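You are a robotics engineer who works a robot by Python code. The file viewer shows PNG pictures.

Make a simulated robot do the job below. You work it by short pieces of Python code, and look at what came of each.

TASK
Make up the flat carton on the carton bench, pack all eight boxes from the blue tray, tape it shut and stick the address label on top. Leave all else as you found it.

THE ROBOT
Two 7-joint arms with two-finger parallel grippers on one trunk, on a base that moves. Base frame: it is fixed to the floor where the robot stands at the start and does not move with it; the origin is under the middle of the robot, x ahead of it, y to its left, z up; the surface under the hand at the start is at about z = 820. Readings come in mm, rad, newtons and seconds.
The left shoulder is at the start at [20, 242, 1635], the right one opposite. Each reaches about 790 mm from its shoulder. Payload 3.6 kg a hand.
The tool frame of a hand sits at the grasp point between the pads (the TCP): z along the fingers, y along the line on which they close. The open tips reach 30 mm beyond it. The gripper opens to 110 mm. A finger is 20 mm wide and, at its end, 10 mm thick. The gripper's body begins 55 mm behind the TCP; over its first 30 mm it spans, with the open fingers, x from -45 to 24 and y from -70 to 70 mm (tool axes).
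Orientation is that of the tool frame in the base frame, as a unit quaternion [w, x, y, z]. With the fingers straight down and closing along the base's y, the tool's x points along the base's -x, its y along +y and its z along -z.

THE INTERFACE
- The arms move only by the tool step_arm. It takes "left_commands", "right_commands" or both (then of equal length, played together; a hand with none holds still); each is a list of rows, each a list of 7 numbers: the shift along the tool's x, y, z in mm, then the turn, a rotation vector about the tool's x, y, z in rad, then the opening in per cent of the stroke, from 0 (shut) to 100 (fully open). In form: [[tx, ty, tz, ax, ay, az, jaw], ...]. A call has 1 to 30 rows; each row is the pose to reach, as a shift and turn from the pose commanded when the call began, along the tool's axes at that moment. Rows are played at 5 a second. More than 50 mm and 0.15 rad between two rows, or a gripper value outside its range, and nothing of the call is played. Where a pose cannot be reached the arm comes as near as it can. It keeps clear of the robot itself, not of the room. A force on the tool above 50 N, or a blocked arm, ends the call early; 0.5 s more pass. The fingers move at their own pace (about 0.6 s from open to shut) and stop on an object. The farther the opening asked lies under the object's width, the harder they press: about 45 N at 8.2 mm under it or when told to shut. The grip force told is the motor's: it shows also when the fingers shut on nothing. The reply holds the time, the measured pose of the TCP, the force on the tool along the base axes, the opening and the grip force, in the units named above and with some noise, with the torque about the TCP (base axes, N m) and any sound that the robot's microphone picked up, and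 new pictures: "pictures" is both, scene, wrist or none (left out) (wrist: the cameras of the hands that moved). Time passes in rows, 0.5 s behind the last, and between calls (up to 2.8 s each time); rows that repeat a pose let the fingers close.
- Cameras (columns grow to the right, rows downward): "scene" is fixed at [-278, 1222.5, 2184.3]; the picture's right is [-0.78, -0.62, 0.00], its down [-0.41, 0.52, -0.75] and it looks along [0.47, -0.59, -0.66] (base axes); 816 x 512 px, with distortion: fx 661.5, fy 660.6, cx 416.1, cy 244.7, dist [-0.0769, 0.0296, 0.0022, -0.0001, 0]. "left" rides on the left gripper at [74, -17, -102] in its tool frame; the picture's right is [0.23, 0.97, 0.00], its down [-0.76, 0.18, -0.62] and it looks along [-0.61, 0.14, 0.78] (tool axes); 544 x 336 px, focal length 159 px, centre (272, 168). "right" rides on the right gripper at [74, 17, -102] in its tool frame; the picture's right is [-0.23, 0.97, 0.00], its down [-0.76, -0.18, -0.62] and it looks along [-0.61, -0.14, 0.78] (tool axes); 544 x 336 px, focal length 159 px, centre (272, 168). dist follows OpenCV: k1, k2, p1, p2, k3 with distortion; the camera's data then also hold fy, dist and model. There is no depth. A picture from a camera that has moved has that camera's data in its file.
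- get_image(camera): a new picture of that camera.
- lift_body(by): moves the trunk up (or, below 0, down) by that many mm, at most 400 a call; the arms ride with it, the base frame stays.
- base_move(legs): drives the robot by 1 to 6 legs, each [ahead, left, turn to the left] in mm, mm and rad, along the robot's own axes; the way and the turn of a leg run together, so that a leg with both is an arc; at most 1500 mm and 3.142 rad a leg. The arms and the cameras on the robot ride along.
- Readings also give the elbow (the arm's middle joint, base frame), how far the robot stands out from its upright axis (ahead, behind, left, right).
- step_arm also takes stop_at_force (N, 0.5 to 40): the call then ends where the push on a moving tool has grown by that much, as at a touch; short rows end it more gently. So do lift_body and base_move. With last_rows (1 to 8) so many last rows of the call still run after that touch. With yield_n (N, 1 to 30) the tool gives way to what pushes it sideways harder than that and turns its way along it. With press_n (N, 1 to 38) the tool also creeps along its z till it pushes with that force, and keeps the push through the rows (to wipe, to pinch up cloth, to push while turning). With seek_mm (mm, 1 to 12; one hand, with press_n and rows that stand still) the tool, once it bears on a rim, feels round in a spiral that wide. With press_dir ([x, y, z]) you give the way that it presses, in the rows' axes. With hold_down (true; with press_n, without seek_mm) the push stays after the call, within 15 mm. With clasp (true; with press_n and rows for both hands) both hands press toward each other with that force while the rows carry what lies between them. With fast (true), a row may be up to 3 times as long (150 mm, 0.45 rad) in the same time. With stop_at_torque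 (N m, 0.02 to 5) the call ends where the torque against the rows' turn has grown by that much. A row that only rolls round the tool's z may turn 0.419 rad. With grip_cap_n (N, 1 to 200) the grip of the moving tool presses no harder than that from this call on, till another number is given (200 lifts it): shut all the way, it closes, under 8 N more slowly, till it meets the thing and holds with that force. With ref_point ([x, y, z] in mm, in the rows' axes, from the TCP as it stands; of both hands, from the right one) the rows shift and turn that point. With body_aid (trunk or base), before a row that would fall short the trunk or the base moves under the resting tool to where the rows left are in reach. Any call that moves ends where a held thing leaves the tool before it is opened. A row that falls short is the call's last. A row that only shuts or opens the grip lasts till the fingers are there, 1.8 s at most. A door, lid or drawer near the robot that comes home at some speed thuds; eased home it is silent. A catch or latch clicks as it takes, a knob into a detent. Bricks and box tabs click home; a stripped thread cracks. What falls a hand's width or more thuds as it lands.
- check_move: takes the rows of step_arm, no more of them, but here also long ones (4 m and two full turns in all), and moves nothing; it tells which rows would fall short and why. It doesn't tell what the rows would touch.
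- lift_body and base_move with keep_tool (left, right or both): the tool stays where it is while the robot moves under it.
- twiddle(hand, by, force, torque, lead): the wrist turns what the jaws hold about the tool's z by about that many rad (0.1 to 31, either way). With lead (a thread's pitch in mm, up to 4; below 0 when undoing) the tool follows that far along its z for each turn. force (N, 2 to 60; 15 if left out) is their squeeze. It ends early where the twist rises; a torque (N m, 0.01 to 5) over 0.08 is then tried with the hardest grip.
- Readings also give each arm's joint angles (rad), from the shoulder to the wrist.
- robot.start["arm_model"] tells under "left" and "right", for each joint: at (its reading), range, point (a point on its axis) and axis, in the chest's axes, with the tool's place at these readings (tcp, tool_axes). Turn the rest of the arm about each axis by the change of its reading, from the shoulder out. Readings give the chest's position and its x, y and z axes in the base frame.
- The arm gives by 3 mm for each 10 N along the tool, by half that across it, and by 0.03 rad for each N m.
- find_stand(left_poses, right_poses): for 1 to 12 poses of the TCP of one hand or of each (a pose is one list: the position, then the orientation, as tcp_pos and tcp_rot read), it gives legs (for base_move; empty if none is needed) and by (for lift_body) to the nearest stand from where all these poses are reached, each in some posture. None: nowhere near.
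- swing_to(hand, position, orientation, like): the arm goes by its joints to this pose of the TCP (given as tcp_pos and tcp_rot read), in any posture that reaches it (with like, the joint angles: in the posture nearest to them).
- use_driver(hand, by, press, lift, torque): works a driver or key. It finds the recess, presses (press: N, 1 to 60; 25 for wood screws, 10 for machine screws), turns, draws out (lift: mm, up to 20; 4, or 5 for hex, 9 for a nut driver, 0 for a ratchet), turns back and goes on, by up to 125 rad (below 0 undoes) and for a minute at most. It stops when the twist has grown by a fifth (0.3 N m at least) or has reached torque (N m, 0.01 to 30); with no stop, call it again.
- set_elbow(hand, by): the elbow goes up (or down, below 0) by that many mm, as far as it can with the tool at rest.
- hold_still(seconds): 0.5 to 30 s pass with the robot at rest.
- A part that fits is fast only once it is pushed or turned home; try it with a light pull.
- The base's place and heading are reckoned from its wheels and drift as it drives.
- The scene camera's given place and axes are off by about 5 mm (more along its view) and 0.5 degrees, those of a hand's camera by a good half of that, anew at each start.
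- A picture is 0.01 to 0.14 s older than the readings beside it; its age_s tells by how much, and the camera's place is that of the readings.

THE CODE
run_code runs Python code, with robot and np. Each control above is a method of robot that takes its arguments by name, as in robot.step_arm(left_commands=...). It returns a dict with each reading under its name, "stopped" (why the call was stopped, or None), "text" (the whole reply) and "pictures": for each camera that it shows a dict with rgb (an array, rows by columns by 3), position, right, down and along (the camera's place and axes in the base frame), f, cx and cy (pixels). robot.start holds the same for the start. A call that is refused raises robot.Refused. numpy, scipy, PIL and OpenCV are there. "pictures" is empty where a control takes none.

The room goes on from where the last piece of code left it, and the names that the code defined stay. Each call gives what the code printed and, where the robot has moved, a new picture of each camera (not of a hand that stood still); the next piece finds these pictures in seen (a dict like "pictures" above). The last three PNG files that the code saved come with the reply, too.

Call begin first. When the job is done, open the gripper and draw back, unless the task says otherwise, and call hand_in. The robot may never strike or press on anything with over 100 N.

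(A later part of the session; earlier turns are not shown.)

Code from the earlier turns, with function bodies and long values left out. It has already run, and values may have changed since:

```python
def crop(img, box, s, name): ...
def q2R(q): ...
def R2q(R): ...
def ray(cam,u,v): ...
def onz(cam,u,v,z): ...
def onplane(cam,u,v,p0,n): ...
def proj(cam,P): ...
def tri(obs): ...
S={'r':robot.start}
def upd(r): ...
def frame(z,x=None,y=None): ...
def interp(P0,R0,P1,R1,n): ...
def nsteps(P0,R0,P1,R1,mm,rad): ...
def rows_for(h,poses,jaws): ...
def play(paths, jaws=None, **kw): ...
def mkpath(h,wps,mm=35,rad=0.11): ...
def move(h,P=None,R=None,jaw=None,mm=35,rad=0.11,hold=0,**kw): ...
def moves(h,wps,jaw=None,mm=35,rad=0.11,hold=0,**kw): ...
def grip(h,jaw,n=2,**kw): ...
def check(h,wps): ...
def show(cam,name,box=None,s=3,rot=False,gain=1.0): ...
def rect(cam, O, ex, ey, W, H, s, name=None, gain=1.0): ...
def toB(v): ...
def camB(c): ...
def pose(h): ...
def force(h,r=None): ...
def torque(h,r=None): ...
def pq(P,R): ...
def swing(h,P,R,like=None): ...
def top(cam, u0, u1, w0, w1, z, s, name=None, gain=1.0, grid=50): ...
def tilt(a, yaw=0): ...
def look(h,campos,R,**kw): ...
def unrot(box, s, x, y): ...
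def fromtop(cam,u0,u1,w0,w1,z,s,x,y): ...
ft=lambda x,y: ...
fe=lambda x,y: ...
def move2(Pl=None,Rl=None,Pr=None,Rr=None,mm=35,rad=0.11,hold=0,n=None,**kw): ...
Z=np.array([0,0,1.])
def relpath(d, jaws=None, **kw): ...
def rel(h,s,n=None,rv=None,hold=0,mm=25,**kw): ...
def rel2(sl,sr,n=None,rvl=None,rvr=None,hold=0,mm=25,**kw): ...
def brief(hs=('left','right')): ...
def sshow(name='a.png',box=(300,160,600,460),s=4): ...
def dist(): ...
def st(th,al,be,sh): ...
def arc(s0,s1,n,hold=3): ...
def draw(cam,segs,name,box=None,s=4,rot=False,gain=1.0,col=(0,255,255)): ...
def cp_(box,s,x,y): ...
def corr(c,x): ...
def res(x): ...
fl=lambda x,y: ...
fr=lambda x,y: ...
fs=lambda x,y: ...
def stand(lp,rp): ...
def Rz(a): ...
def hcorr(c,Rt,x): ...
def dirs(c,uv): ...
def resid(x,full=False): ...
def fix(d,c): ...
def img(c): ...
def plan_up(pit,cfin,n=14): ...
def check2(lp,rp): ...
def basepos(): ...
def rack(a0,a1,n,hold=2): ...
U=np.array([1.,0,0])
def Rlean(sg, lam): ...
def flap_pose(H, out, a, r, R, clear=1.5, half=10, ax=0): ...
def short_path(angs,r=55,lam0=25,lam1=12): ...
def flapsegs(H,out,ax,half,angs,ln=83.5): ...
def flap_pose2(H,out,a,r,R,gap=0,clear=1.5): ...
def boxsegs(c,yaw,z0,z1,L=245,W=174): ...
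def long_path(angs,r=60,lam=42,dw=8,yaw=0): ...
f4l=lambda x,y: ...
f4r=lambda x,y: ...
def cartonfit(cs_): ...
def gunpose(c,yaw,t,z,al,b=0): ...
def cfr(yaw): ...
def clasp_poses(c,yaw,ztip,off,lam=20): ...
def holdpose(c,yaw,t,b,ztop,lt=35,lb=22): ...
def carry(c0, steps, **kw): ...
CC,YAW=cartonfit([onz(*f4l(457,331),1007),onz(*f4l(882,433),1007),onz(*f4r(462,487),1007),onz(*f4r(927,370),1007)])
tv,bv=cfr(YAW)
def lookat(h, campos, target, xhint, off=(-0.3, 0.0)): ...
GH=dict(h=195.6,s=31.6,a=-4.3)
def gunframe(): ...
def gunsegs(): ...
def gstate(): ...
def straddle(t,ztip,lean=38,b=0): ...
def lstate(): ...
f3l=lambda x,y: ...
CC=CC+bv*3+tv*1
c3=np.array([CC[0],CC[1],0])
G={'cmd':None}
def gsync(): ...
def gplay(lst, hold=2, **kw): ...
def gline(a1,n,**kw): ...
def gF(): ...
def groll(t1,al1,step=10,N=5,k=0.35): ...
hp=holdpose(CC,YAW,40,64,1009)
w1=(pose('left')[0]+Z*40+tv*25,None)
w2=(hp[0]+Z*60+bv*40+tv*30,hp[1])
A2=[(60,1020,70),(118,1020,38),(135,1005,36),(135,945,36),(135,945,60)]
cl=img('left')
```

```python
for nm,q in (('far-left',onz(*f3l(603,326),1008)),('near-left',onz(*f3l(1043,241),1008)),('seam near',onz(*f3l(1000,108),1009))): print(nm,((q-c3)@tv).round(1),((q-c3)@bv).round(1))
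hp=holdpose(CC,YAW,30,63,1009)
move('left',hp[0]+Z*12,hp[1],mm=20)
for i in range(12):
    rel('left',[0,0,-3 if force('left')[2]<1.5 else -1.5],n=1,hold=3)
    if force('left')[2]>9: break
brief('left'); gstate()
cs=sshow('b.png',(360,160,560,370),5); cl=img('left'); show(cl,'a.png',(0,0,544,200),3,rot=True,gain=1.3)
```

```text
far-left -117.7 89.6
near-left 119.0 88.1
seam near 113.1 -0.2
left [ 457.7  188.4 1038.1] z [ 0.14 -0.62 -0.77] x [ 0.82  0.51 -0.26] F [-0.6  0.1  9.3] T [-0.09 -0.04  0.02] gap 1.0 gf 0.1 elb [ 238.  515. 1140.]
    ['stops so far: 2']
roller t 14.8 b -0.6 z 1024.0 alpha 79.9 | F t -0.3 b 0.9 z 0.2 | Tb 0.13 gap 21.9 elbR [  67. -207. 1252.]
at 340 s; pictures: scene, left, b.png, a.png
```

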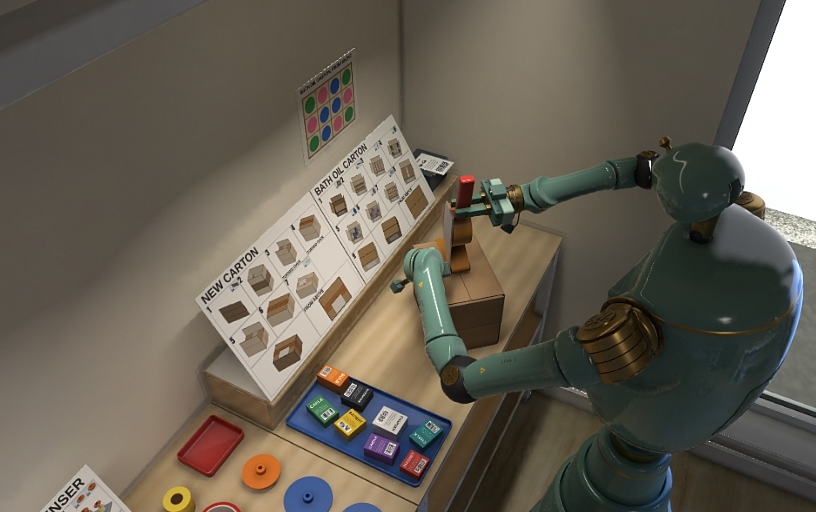

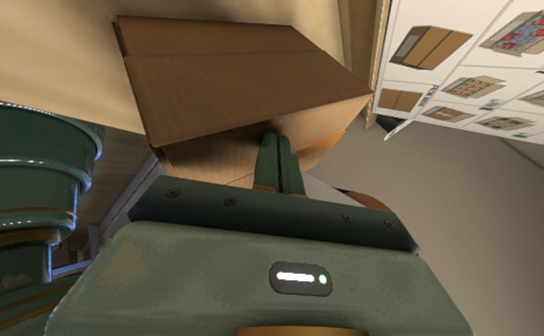

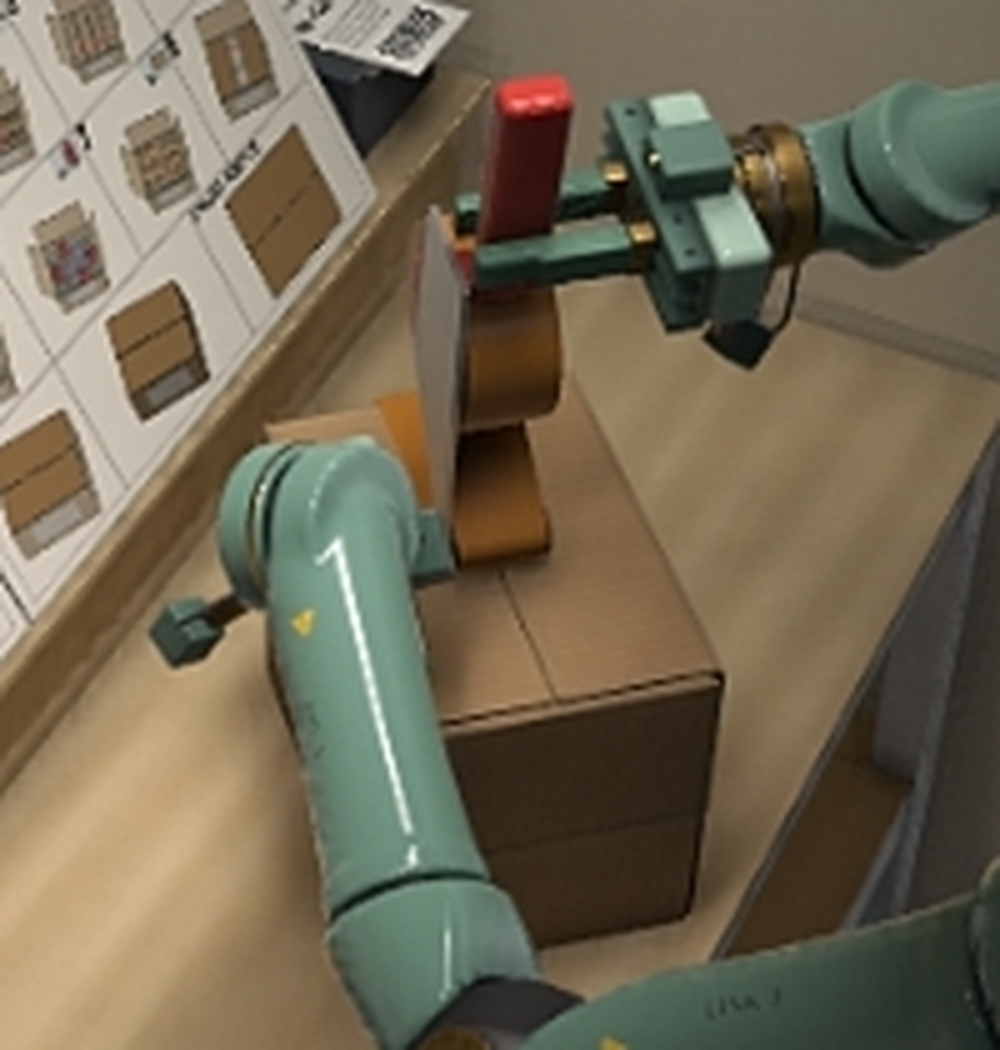

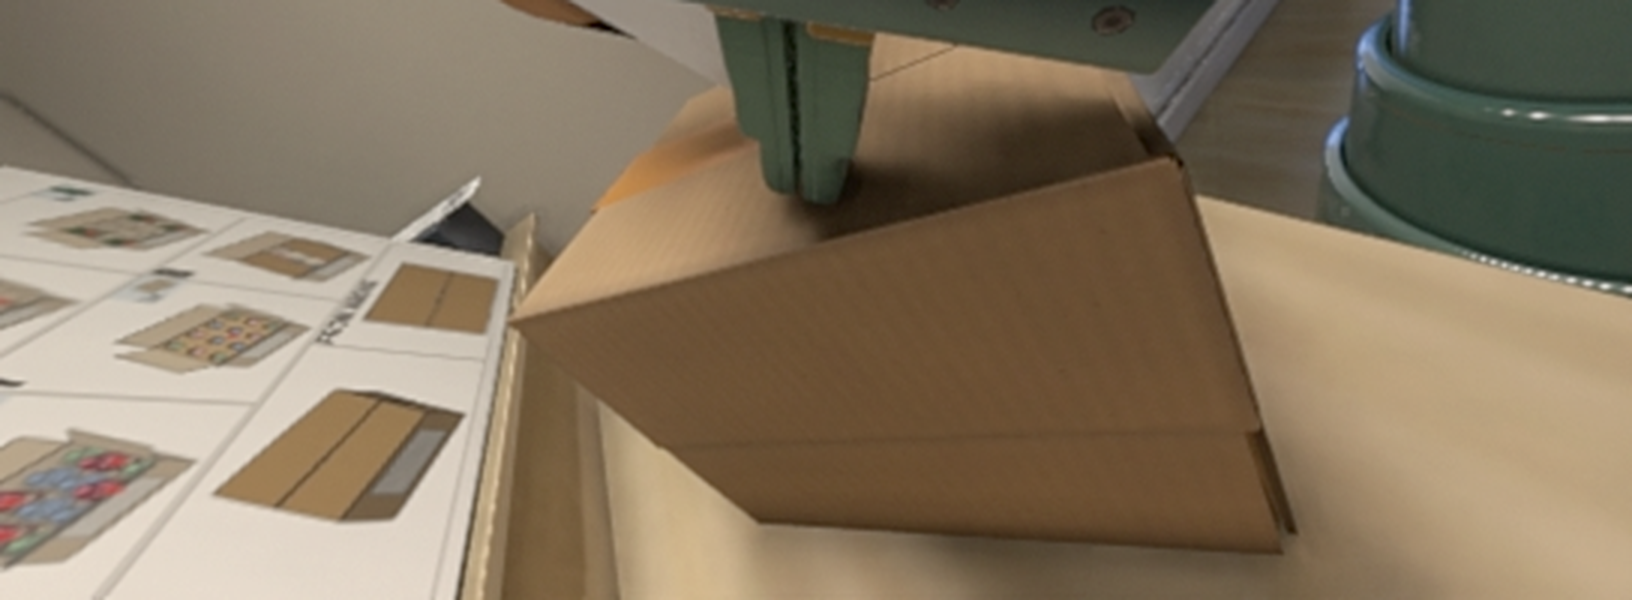

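```python
CC=CC+bv*1.5; c3=np.array([CC[0],CC[1],0])
gsync(); G['last']=[14.8,1024,80]
gline((10,1021,80),2,hold=2)
for i in range(8):
    a=list(G['last']); a[1]-=1.0; gline(a,1,hold=3); gstate()
    if gF()[2]>3.5: break
groll(60,55,step=8,N=6,k=0.3)
groll(114,36,step=8,N=5.5,k=0.4)
brief('left'); cs=sshow('b.png',(360,160,560,370),5)
```

```text
roller t 9.2 b -1.5 z 1020.2 alpha 80.1 | F t -0.2 b -0.5 z 0.2 | Tb 0.18 gap 21.9 elbR [  64. -203. 1240.]
roller t 8.5 b -0.4 z 1020.2 alpha 80.1 | F t 0.1 b 0.3 z -0.3 | Tb 0.12 gap 21.9 elbR [  65. -203. 1238.]
roller t 8.1 b -0.5 z 1019.8 alpha 80.0 | F t -0.6 b -0.1 z 2.1 | Tb 0.10 gap 21.9 elbR [  66. -202. 1237.]
roller t 8.7 b -0.5 z 1019.7 alpha 80.0 | F t 0.0 b -0.8 z 8.3 | Tb 0.10 gap 21.9 elbR [  66. -202. 1237.]
1017.7 roller t 15.9 b -0.8 z 1019.4 alpha 76.2 | F t -0.4 b 0.1 z 3.2 | Tb 0.06 gap 21.9 elbR [  72. -206. 1255.]
  !! ['heard: rip']
1016.9 roller t 21.1 b -0.1 z 1019.7 alpha 72.2 | F t -1.3 b -0.7 z 6.3 | Tb -0.17 gap 21.9 elbR [  75. -203. 1268.]
1016.9 roller t 28.4 b -0.5 z 1020.9 alpha 68.7 | F t -0.3 b -0.1 z 6.8 | Tb -0.22 gap 21.9 elbR [  82. -202. 1275.]
1017.2 roller t 35.6 b 0.3 z 1020.6 alpha 64.9 | F t -0.5 b -0.0 z 7.4 | Tb -0.36 gap 21.9 elbR [  85. -195. 1283.]
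  !! ['heard: rip']
1017.6 roller t 43.6 b -0.7 z 1020.0 alpha 61.5 | F t 0.4 b -0.2 z 5.6 | Tb -0.22 gap 21.9 elbR [  92. -190. 1293.]
1017.5 roller t 50.1 b -0.7 z 1020.8 alpha 57.9 | F t 0.3 b 0.5 z 4.7 | Tb -0.07 gap 21.9 elbR [  97. -186. 1294.]
1017.1 roller t 56.6 b 0.3 z 1021.1 alpha 54.0 | F t -0.2 b -0.3 z 5.6 | Tb -0.30 gap 21.9 elbR [ 105. -172. 1295.]
  !! ['heard: rip']
1017.1 roller t 63.5 b 0.2 z 1020.7 alpha 51.6 | F t 0.5 b -0.7 z 4.9 | Tb -0.22 gap 21.9 elbR [ 108. -168. 1295.]
1016.9 roller t 70.6 b 0.2 z 1020.4 alpha 48.3 | F t -0.8 b 0.1 z 6.7 | Tb -0.50 gap 21.9 elbR [ 114. -159. 1293.]
  !! ['heard: rip']
1017.4 roller t 78.2 b -0.6 z 1021.3 alpha 45.7 | F t -0.7 b 0.7 z 5.6 | Tb -0.45 gap 21.9 elbR [ 121. -145. 1291.]
1017.4 roller t 87.1 b -2.5 z 1021.2 alpha 43.1 | F t -0.3 b 0.1 z 4.9 | Tb -0.47 gap 21.9 elbR [ 127. -138. 1291.]
1017.2 roller t 94.0 b -0.6 z 1021.1 alpha 40.1 | F t -0.3 b -0.2 z 6.9 | Tb -0.58 gap 21.9 elbR [ 131. -127. 1284.]
  !! ['heard: rip']
1017.7 roller t 102.1 b 1.3 z 1022.1 alpha 37.6 | F t 1.0 b 0.2 z 6.0 | Tb -0.50 gap 21.9 elbR [ 136. -117. 1277.]
1017.9 roller t 110.2 b 0.9 z 1021.5 alpha 34.9 | F t 0.3 b 0.1 z 5.7 | Tb -0.50 gap 21.9 elbR [ 137. -103. 1276.]
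left [ 457.6  188.6 1038.2] z [ 0.14 -0.62 -0.77] x [ 0.82  0.51 -0.26] F [-0.7 -1.9  7.8] T [-0.1  -0.03  0.04] gap 0.9 gf 0.0 elb [ 238.  515. 1140.]
    ['stops so far: 2']
at 361 s; pictures: scene, right, b.png
```

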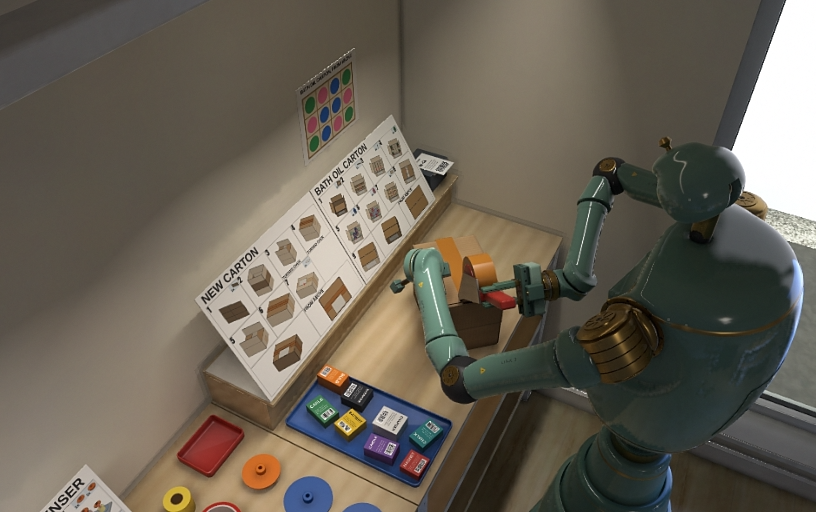

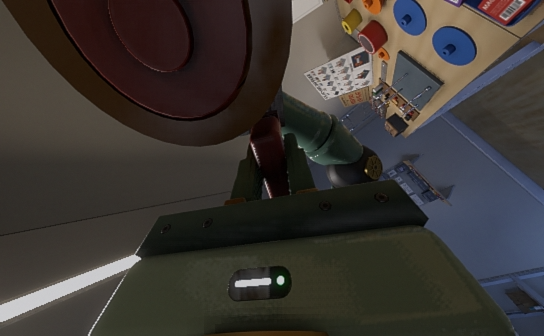

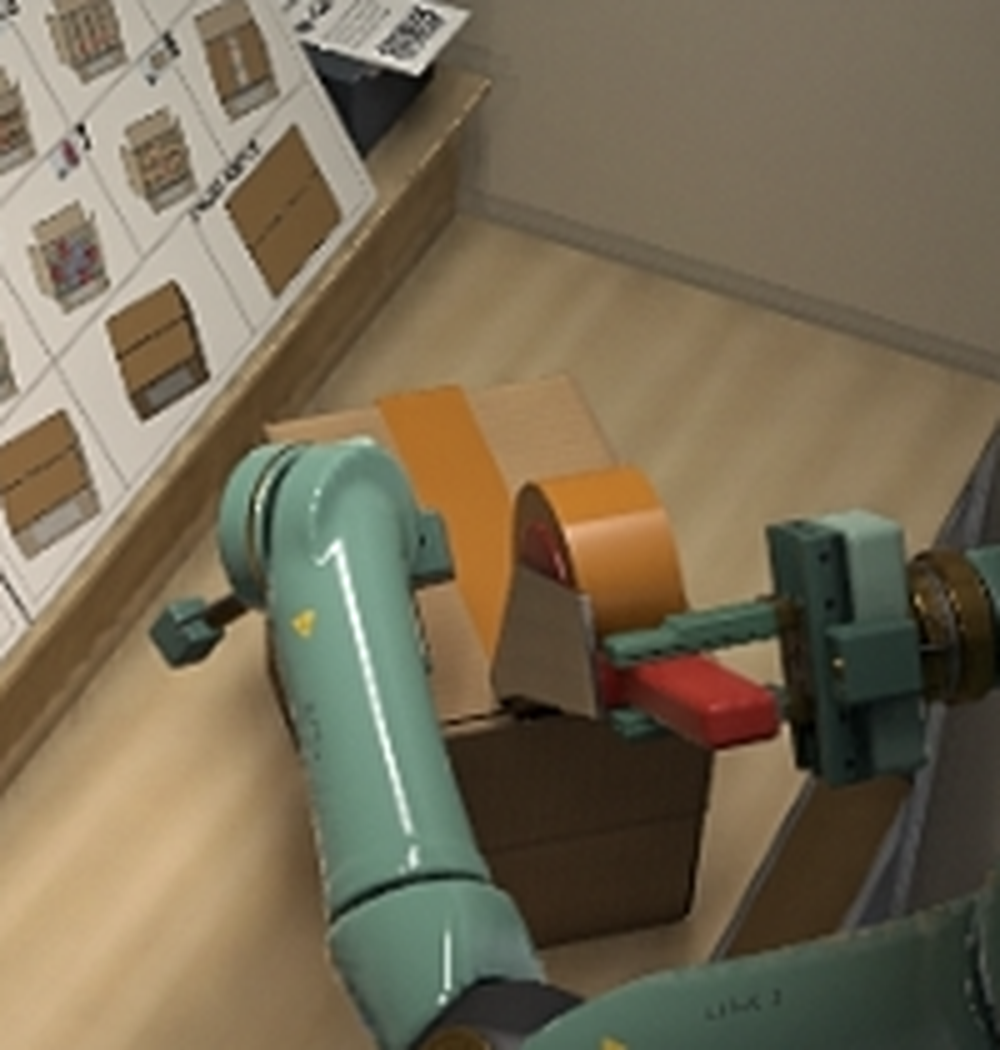

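```python
def gcomp(al):
    a=np.radians(al); r=np.array([-(GH['h']*np.cos(a)-GH['s']*np.sin(a)),-(GH['h']*np.sin(a)+GH['s']*np.cos(a))]); rp=np.array([-r[1],r[0]])
    return 0.2*np.eye(2)+0.03e-3*np.outer(rp,rp)
def gfollow(pts,N=4.5,off=0.):
    # pts: (t,z,alpha,theta_deg normal from vertical toward +t) actual roller centre wanted
    for t,z,al,th in pts:
        n=np.array([np.sin(np.radians(th)),np.cos(np.radians(th))]); C=gcomp(al)
        c=np.array([t,z])-C@(n*N)+n*off
        gline((c[0],c[1],al),2,hold=3); F=gF(); fn=F[[0,2]]@n
        off+=np.clip((fn-N)*(n@C@n)*0.6,-1.2,1.2); print('fn %.1f off %.1f'%(fn,off),end=' '); gstate()
    return off
off=gfollow([(117,1020.4,35,0),(122.8,1019.3,34,25),(128.2,1015.3,33,45),(132.8,1009.8,32,65),(133.9,1003,31,90)])
off=gfollow([(133.9,z,30,90) for z in (995,987,979)],off=off)
brief('left'); cs=sshow('b.png',(360,160,560,370),5)
```

```text
fn 6.0 off 0.7 roller t 115.8 b 1.1 z 1020.7 alpha 33.6 | F t -0.6 b 0.2 z 6.0 | Tb -0.70 gap 21.9 elbR [ 140.  -99. 1270.]
fn 6.6 off 1.2 roller t 123.9 b -0.2 z 1018.2 alpha 34.0 | F t 3.3 b 0.0 z 5.8 | Tb -0.07 gap 21.9 elbR [ 140.  -90. 1264.]
fn 2.9 off 1.0 roller t 126.6 b -0.2 z 1015.0 alpha 33.0 | F t 1.4 b -1.1 z 2.7 | Tb 0.10 gap 21.9 elbR [ 138.  -89. 1263.]
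fn 1.6 off 0.5 roller t 133.8 b -1.6 z 1008.2 alpha 33.0 | F t 1.2 b 0.2 z 1.3 | Tb 0.42 gap 21.9 elbR [ 143.  -82. 1256.]
  !! ['heard: rip']
fn 1.9 off -0.6 roller t 133.8 b -0.8 z 1001.0 alpha 32.3 | F t 1.9 b -0.0 z -0.4 | Tb 0.63 gap 21.9 elbR [ 139.  -82. 1245.]
fn 4.4 off -0.7 roller t 133.1 b -0.5 z 994.4 alpha 31.2 | F t 4.4 b 0.5 z 1.0 | Tb 0.79 gap 21.9 elbR [ 139.  -81. 1242.]
  !! ['heard: rip']
fn 4.6 off -0.6 roller t 133.7 b 1.6 z 986.2 alpha 31.4 | F t 4.6 b -0.8 z 0.0 | Tb 0.88 gap 21.9 elbR [ 135.  -78. 1237.]
fn 5.3 off -0.3 roller t 132.6 b 1.9 z 977.8 alpha 31.6 | F t 5.3 b 0.6 z 0.9 | Tb 0.85 gap 21.9 elbR [ 135.  -77. 1228.]
left [ 457.9  188.5 1038.2] z [ 0.14 -0.62 -0.77] x [ 0.82  0.51 -0.26] F [ 0.9 -1.3  9.3] T [-0.16 -0.09 -0.01] gap 1.1 gf 0.1 elb [ 234.  515. 1140.]
    ['stops so far: 2']
at 370 s; pictures: scene, right, b.png
```

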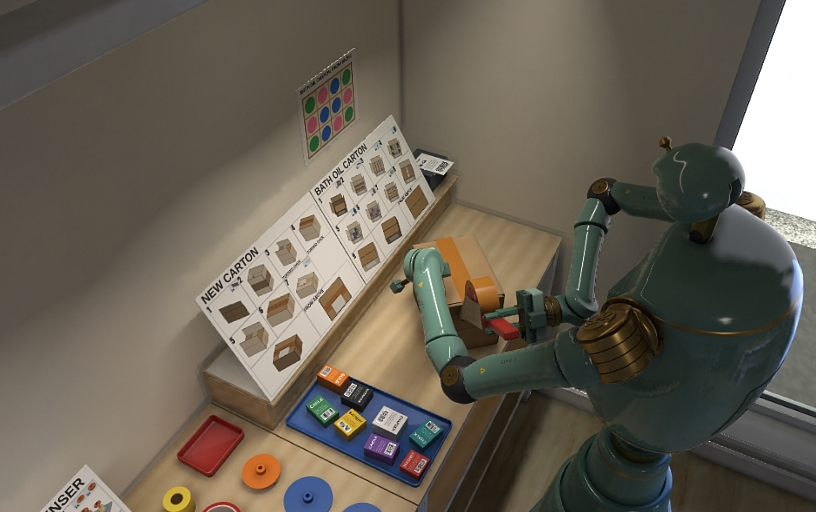

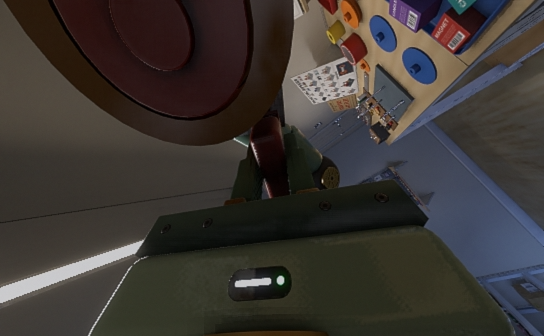

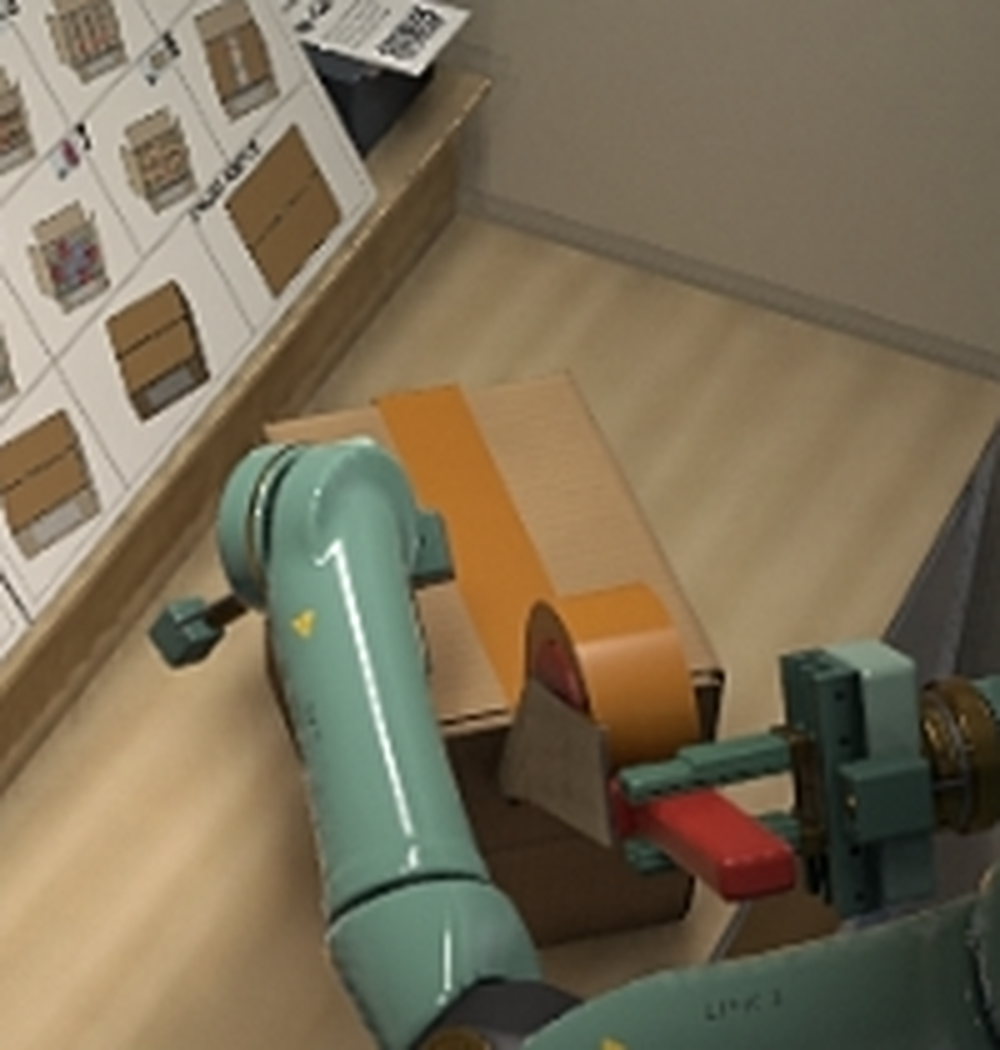

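```python
off=gfollow([(133.9,z,30,90) for z in (971,963,955,946)],off=off,N=4.2)
def heard():
    return [l for l in S['r']['text'].split('\n') if 'heard' in l]
for al in (35,40,44,48,52):
    off=gfollow([(133.9,946,al,90)],off=off,N=3.5)
    if any('rip' not in h_ or ',' in h_ for h_ in heard()): break
brief('left'); cs=sshow('b.png',(360,160,560,370),5)
```

```text
!! ['heard: rip']
fn 3.5 off -0.5 roller t 133.1 b 2.1 z 970.4 alpha 31.4 | F t 3.5 b 0.5 z -2.0 | Tb 0.80 gap 21.9 elbR [ 133.  -77. 1224.]
fn 3.6 off -0.8 roller t 133.2 b 0.6 z 961.2 alpha 31.2 | F t 3.6 b 0.2 z -0.9 | Tb 0.75 gap 21.9 elbR [ 132.  -74. 1220.]
fn 4.1 off -0.8 roller t 133.0 b 1.7 z 953.8 alpha 31.2 | F t 4.1 b 0.5 z -0.1 | Tb 0.71 gap 21.9 elbR [ 132.  -70. 1214.]
fn 4.5 off -0.7 roller t 132.3 b 0.3 z 944.5 alpha 31.3 | F t 4.5 b 0.6 z 0.2 | Tb 0.72 gap 21.9 elbR [ 127.  -75. 1208.]
fn 1.9 off -1.4 roller t 132.2 b 0.2 z 946.0 alpha 36.2 | F t 1.9 b -0.4 z -0.3 | Tb 0.72 gap 21.9 elbR [ 129.  -83. 1216.]
fn 4.2 off -1.0 roller t 132.6 b -1.2 z 946.6 alpha 41.6 | F t 4.2 b 0.3 z -0.8 | Tb 0.84 gap 21.9 elbR [ 127.  -97. 1226.]
fn 3.2 off -1.2 roller t 132.1 b -1.2 z 946.3 alpha 45.3 | F t 3.2 b 0.1 z -1.4 | Tb 0.84 gap 21.9 elbR [ 127. -101. 1232.]
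  !! ['heard: snap']
fn 4.6 off -0.5 roller t 132.5 b -0.4 z 945.9 alpha 49.4 | F t 4.6 b -1.5 z 1.2 | Tb 0.89 gap 21.9 elbR [ 123. -115. 1235.]
left [ 457.7  188.3 1038.4] z [ 0.14 -0.62 -0.77] x [ 0.82  0.51 -0.25] F [ 1.6 -1.6  8.2] T [-0.1  -0.13  0.03] gap 0.8 gf 0.1 elb [ 232.  513. 1141.]
    ['heard: snap', 'stops so far: 2']
at 379 s; pictures: scene, right, b.png
```

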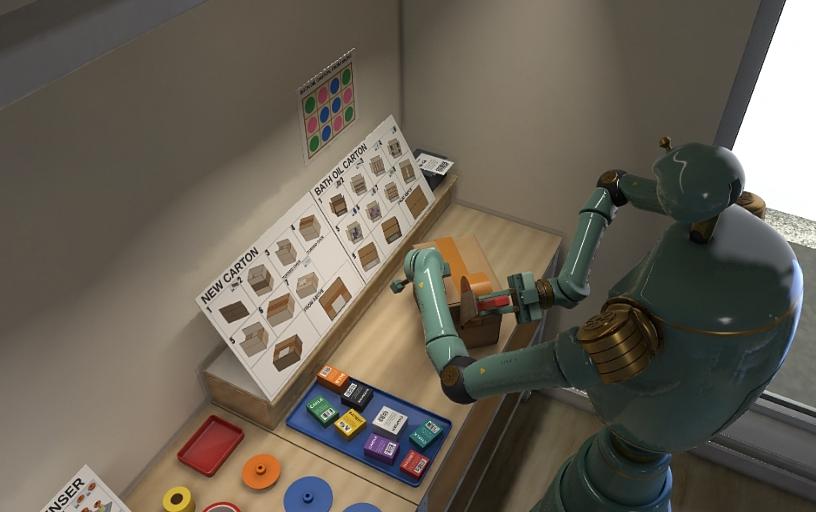

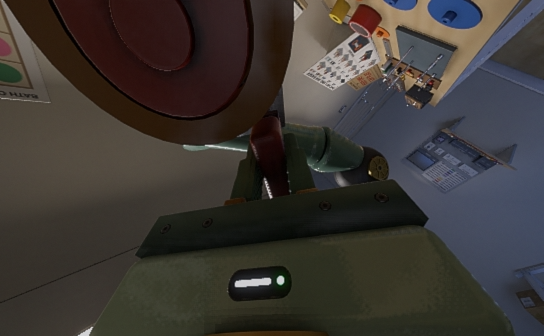

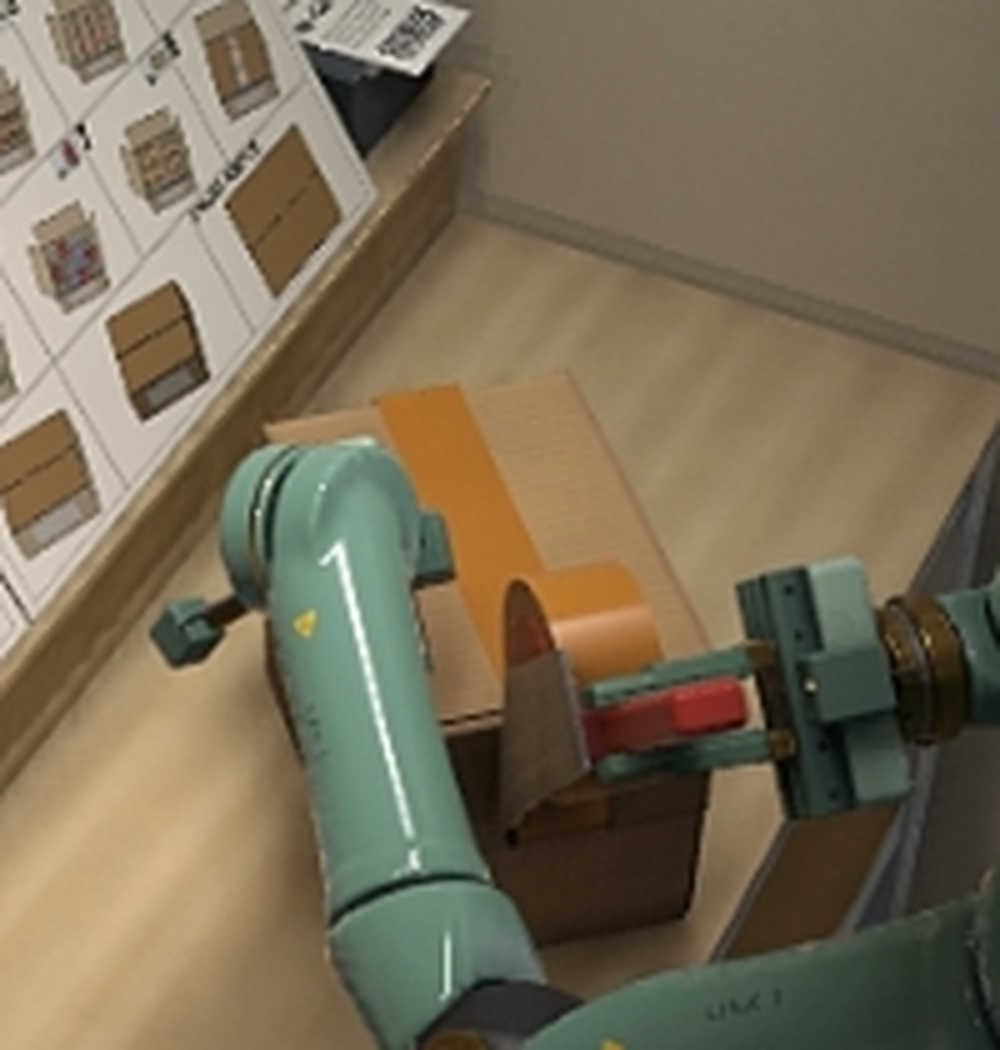

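```python
gline((140,948,48),3,hold=2); gstate()
gline((160,950,50),4,hold=2); gstate()
gline((175,1000,75),8,hold=2); gstate()
cs=sshow('b.png',(360,160,560,370),5); cl=img('left'); show(cl,'a.png',(0,0,544,200),3,rot=True,gain=1.3)
```

```text
roller t 139.6 b -1.8 z 946.7 alpha 48.5 | F t 0.4 b -0.3 z -0.1 | Tb 0.30 gap 21.9 elbR [ 124. -108. 1235.]
roller t 158.7 b -0.6 z 950.3 alpha 50.0 | F t 0.3 b -0.1 z -0.5 | Tb 0.26 gap 21.9 elbR [ 128. -101. 1232.]
roller t 173.5 b 2.1 z 1001.0 alpha 74.9 | F t -0.2 b 1.2 z -0.3 | Tb 0.15 gap 21.9 elbR [ 112. -157. 1276.]
at 384 s; pictures: scene, right, b.png, a.png
```

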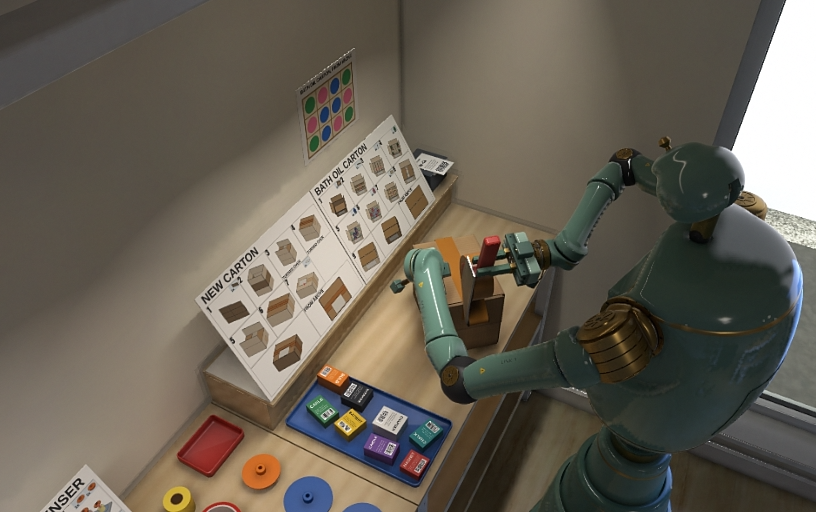

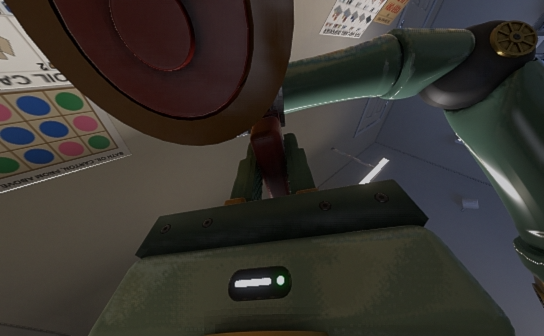

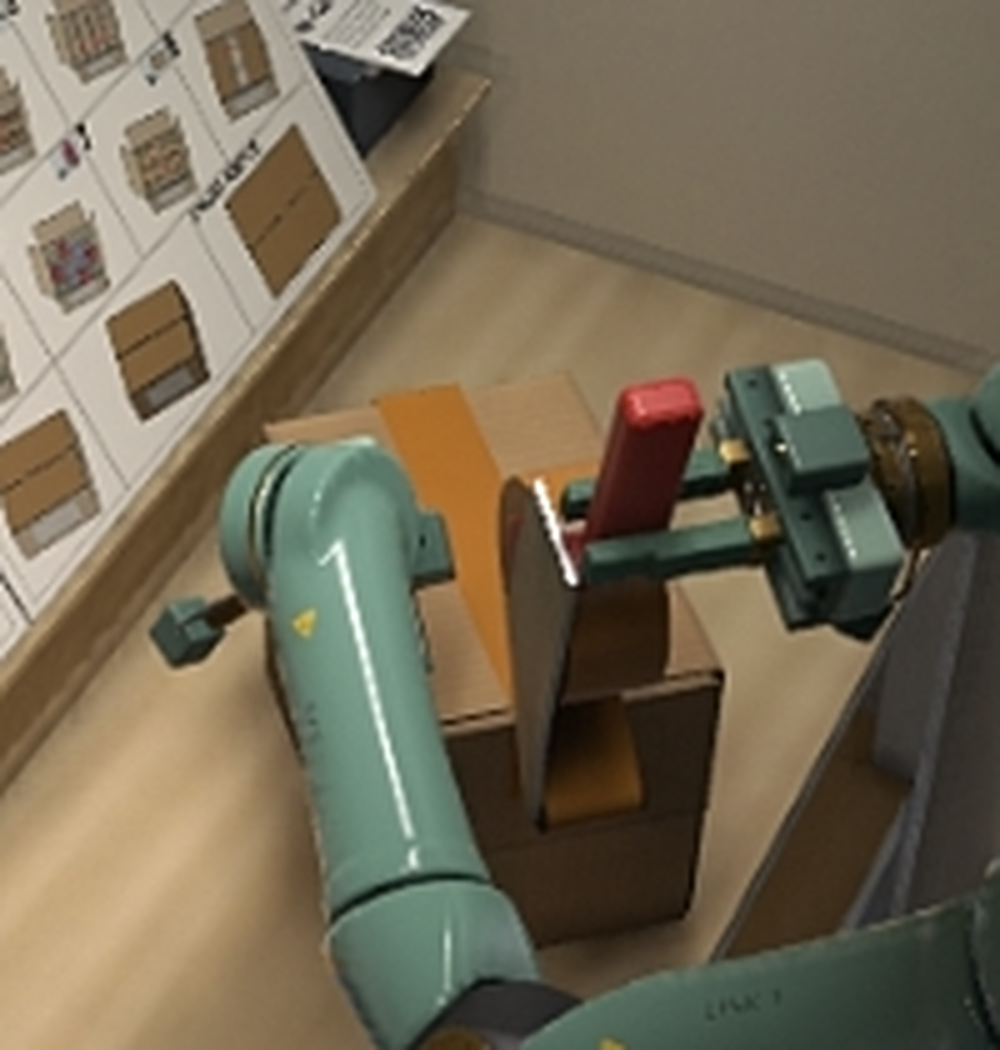

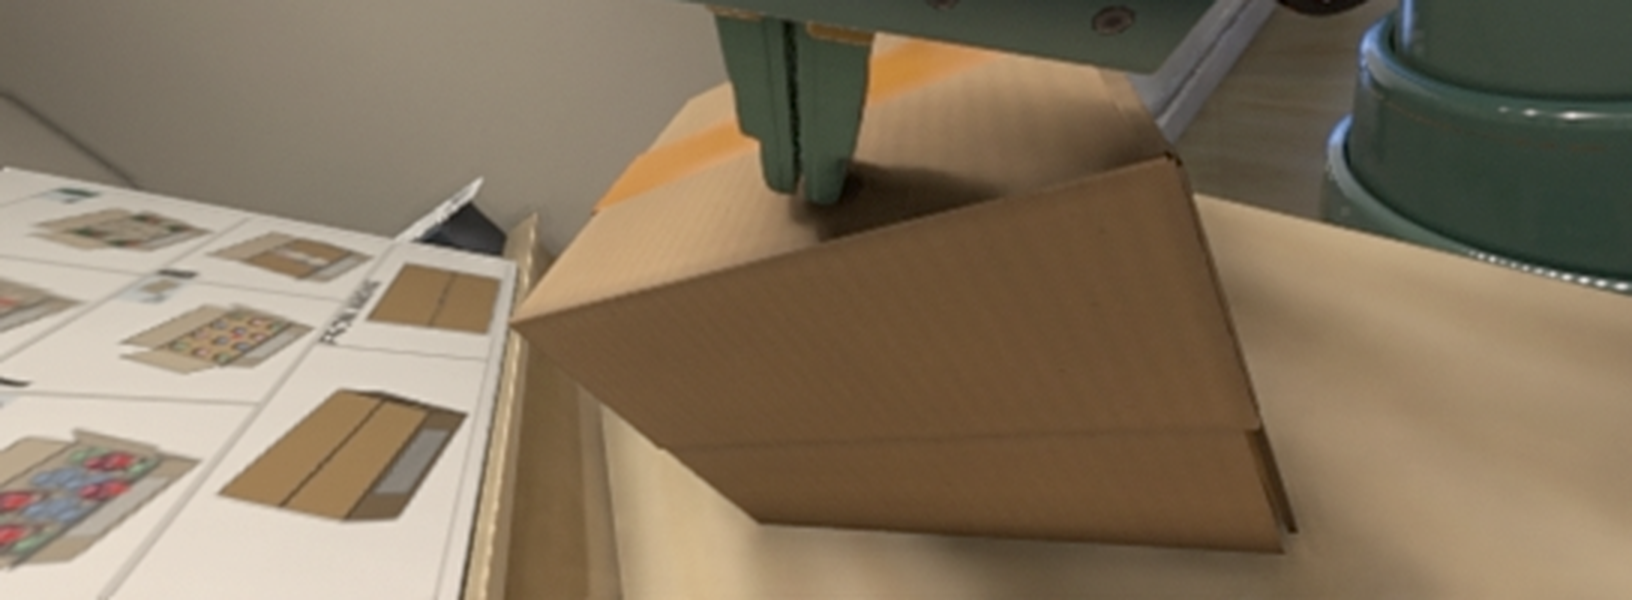

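```python
rel('left',[0,0,15],n=3)
move('left',[430,330,1150],Rz(YAW)@Rlean(1,0.3))
wp=[gunpose(CC,YAW,170,1070,85),gunpose(CC,YAW,-20,1075,90,b=-60)]
print(check('right',wp)); moves('right',wp); gstate()
r=upd(robot.base_move(legs=[[0,0,0.293+0.12],[100*np.cos(.12)-10*np.sin(.12),-100*np.sin(.12)-10*np.cos(.12),0]],keep_tool='both')); brief(); print(basepos())
cs=sshow('b.png',(360,160,560,370),5); cl=img('left'); show(cl,'a.png',(0,0,544,200),3,rot=True,gain=1.3)
```

```text
every row is in reach
roller t -20.9 b -61.0 z 1075.3 alpha 90.1 | F t 0.1 b -0.3 z -0.5 | Tb 0.08 gap 21.9 elbR [  32. -238. 1256.]
left [ 429.   332.  1147.7] z [ 0.2  -0.21 -0.96] x [-0.65  0.7  -0.3 ] F [ 0.8 -0.5  0.9] T [-0.   -0.01  0.02] gap 2.0 gf 0.0 elb [ 256.  608. 1228.]
right [ 426.9   25.1 1272.3] z [0.74 0.68 0.  ] x [-0.  0. -1.] F [ 0.4  0.  -4.4] T [0.04 0.07 0.  ] gap 21.9 gf 44.6 elb [ 106. -301. 1386.]
    ['stops so far: 2']
(array([-16.4, 237.3]), 0.135, array([   2.,  241., 1330.]))
at 399 s; pictures: scene, right, left, b.png, a.png
```

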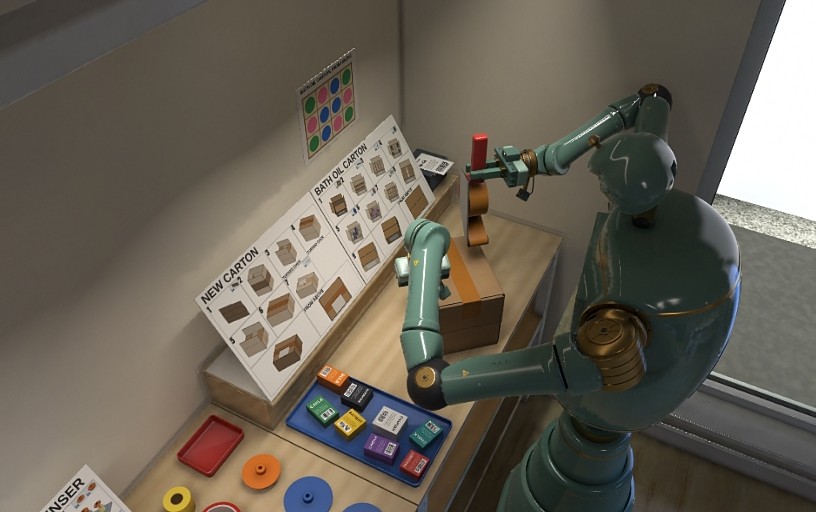

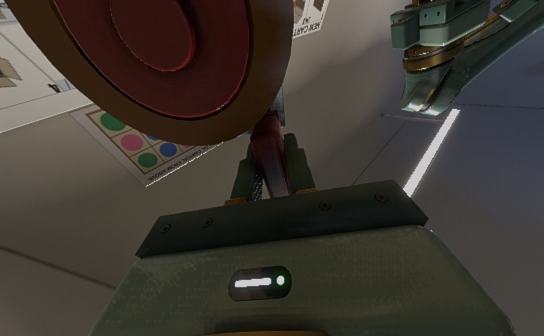

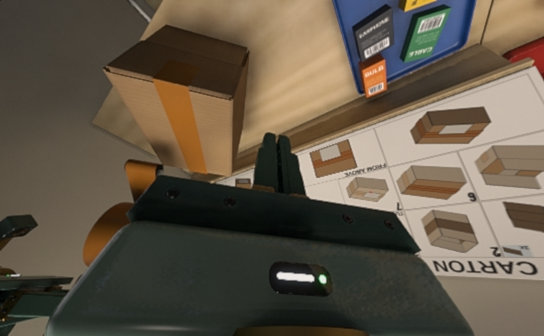

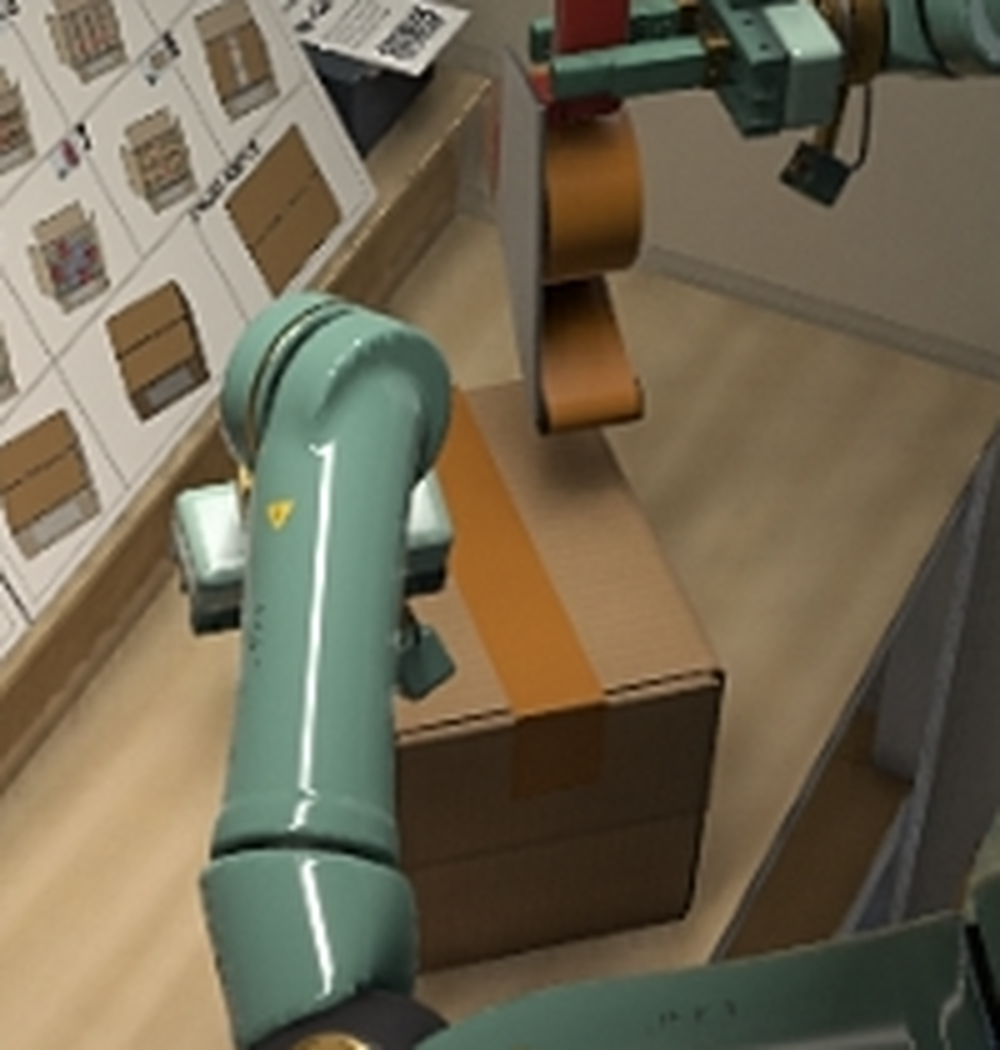

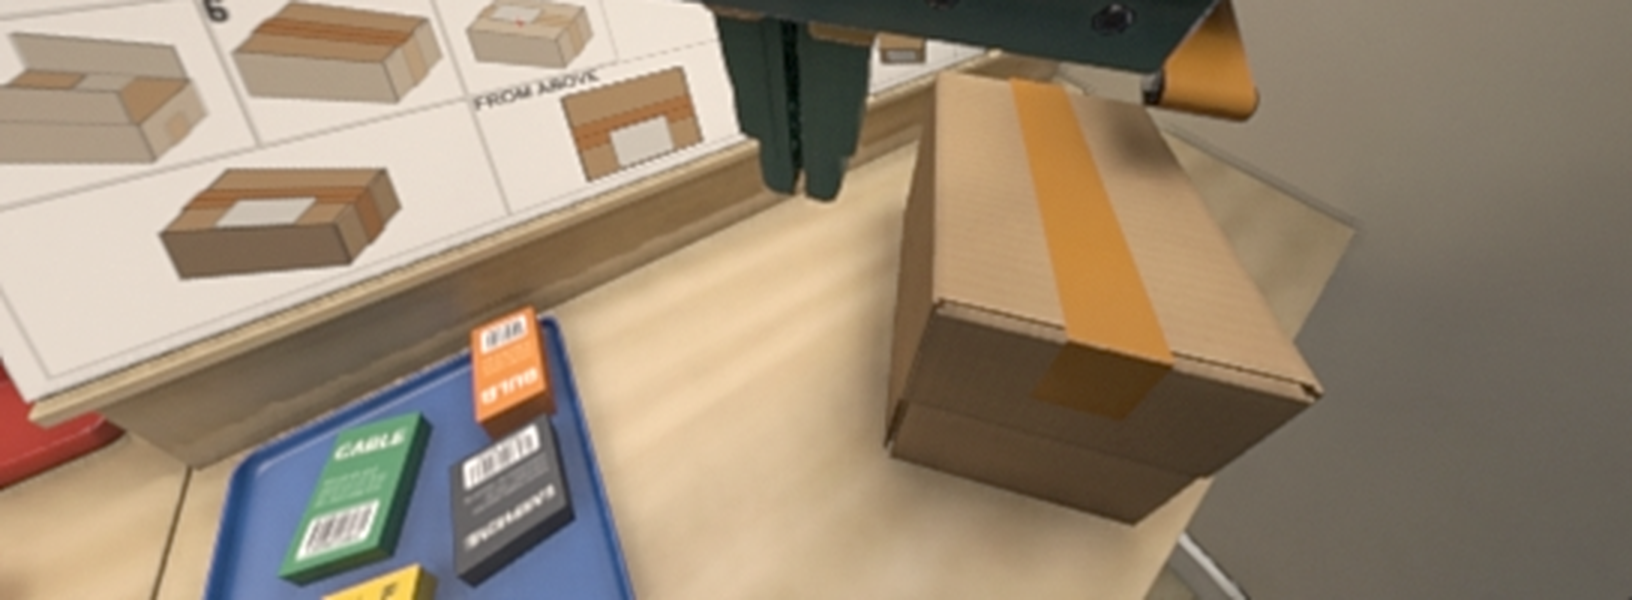

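```python
def safe_play_right(pa,chunk=4,lim=-318):
    for i in range(0,len(pa),chunk):
        r=play({'right':pa[i:i+chunk]}); e=toB(r['right_elbow'])
        if 'leant' in r['text'] or r['stopped'] or e[1]<lim:
            print('HALT',e); brief('right'); return False
    return True
Rg0=frame(-Z,x=-U)
Rmid=interp(np.zeros(3),pose('right')[1],np.zeros(3),Rg0,2)[0][1]
wp=[([500,-130,1230],pose('right')[1]),([515,-165,1130],Rmid),([521.5,-181.6,1010],Rg0),([521.5,-181.6,880],Rg0)]
print(check('right',wp+[([521.5,-181.6,850],Rg0)]))
ok=safe_play_right(mkpath('right',wp)); brief('right')
cs=sshow('b.png',(360,160,560,370),5)
```

```text
every row is in reach
Traceback (most recent call last):
  File "code77", line 12, in <module>
    ok=safe_play_right(mkpath('right',wp)); brief('right')
  File "code77", line 4, in safe_play_right
    r=play({'right':pa[i:i+chunk]}); e=toB(r['right_elbow'])
  File "code5", line 37, in play
    r=upd(robot.step_arm(**a,**kw))
          ~~~~~~~~~~~~~~^^^^^^^^^^
Refused: row 1 steps farther than a row can; nothing moved
at 406 s; pictures: scene, right
```

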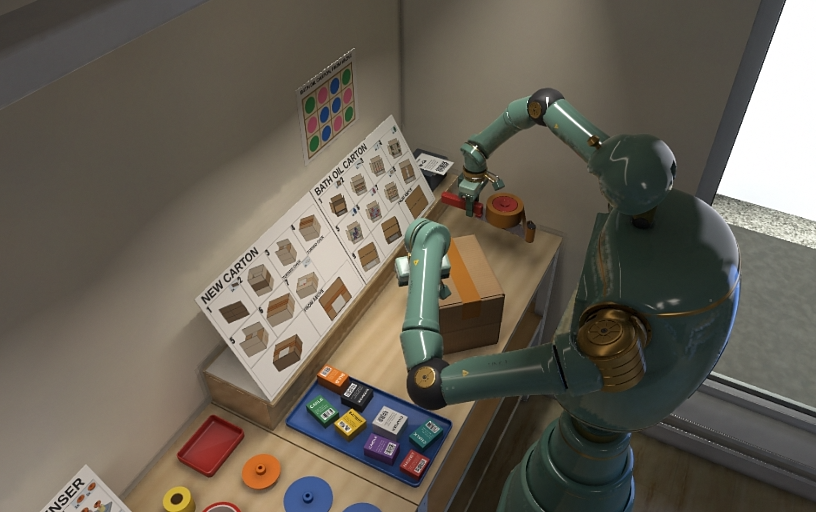

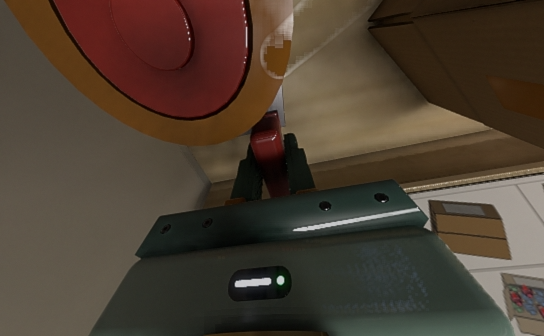

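```python
print(S['r']['text'])
upd(robot.hold_still(seconds=0.5)); brief(); print(basepos())
```

```text
time_s: 406.3
left_tcp_pos: [360.4, 404.6, 1148.8]
left_tcp_rot: [0.143, 0.31, 0.939, -0.045]
left_ft_force: [-0.3, -0.1, 0.2]
left_torque: [0.01, 0.01, -0.02]
left_finger_gap: 2.0
left_gripper_force: 0.1
left_joint angles: [1.234, 0.374, -1.082, 1.819, 1.881, -2.079, 1.016]
left_elbow: [138.2, 646.1, 1226.3]
right_tcp_pos: [546.4, -81.7, 989.4]
right_tcp_rot: [0.002, -0.093, 0.996, 0.0]
right_ft_force: [1.0, -0.7, -3.2]
right_torque: [0.19, -0.29, -0.02]
right_finger_gap: 21.9
right_gripper_force: 45.1
right_joint angles: [-1.154, 2.559, -0.026, 1.248, -0.485, 0.75, 2.756]
right_elbow: [350.2, -72.8, 1393.2]
right hand out of reach, approached as far as the arm can: row 3 (row 3: joint 1, 2 at its end (1 is at the shoulder); short by 12.0 mm and 0.0 rad)
right joints allow a turn about the tool's z of: [0.175, -5.76]
trunk travel left (down, up): [-443.0, 320.0]
robot x, y, heading: [-60.3, 230.0, 0.322]
stands out: [532.0, 319.0, 399.0, 545.0]
chest position: [-41.8, 234.8, 1327.0]
chest axes: [[0.9478, 0.3146, -0.0513], [-0.3149, 0.9491, 0.0005], [0.0489, 0.0157, 0.9987]]
stops so far: 2
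left [ 429.4  330.7 1148.5] z [ 0.2  -0.21 -0.96] x [-0.65  0.7  -0.3 ] F [-0.2  0.4 -0.4] T [-0.   -0.02  0.02] gap 2.0 gf 0.1 elb [ 256.  609. 1226.]
right [ 521.7 -181.7  989.4] z [ 0. -0. -1.] x [-1.  0. -0.] F [-0.2  0.4 -4. ] T [ 0.1  -0.31  0.  ] gap 21.9 gf 45.4 elb [ 331. -137. 1393.]
    ['stops so far: 2']
(array([-16.5, 237.3]), 0.135, array([   3.,  239., 1327.]))
at 407 s; pictures: scene
```

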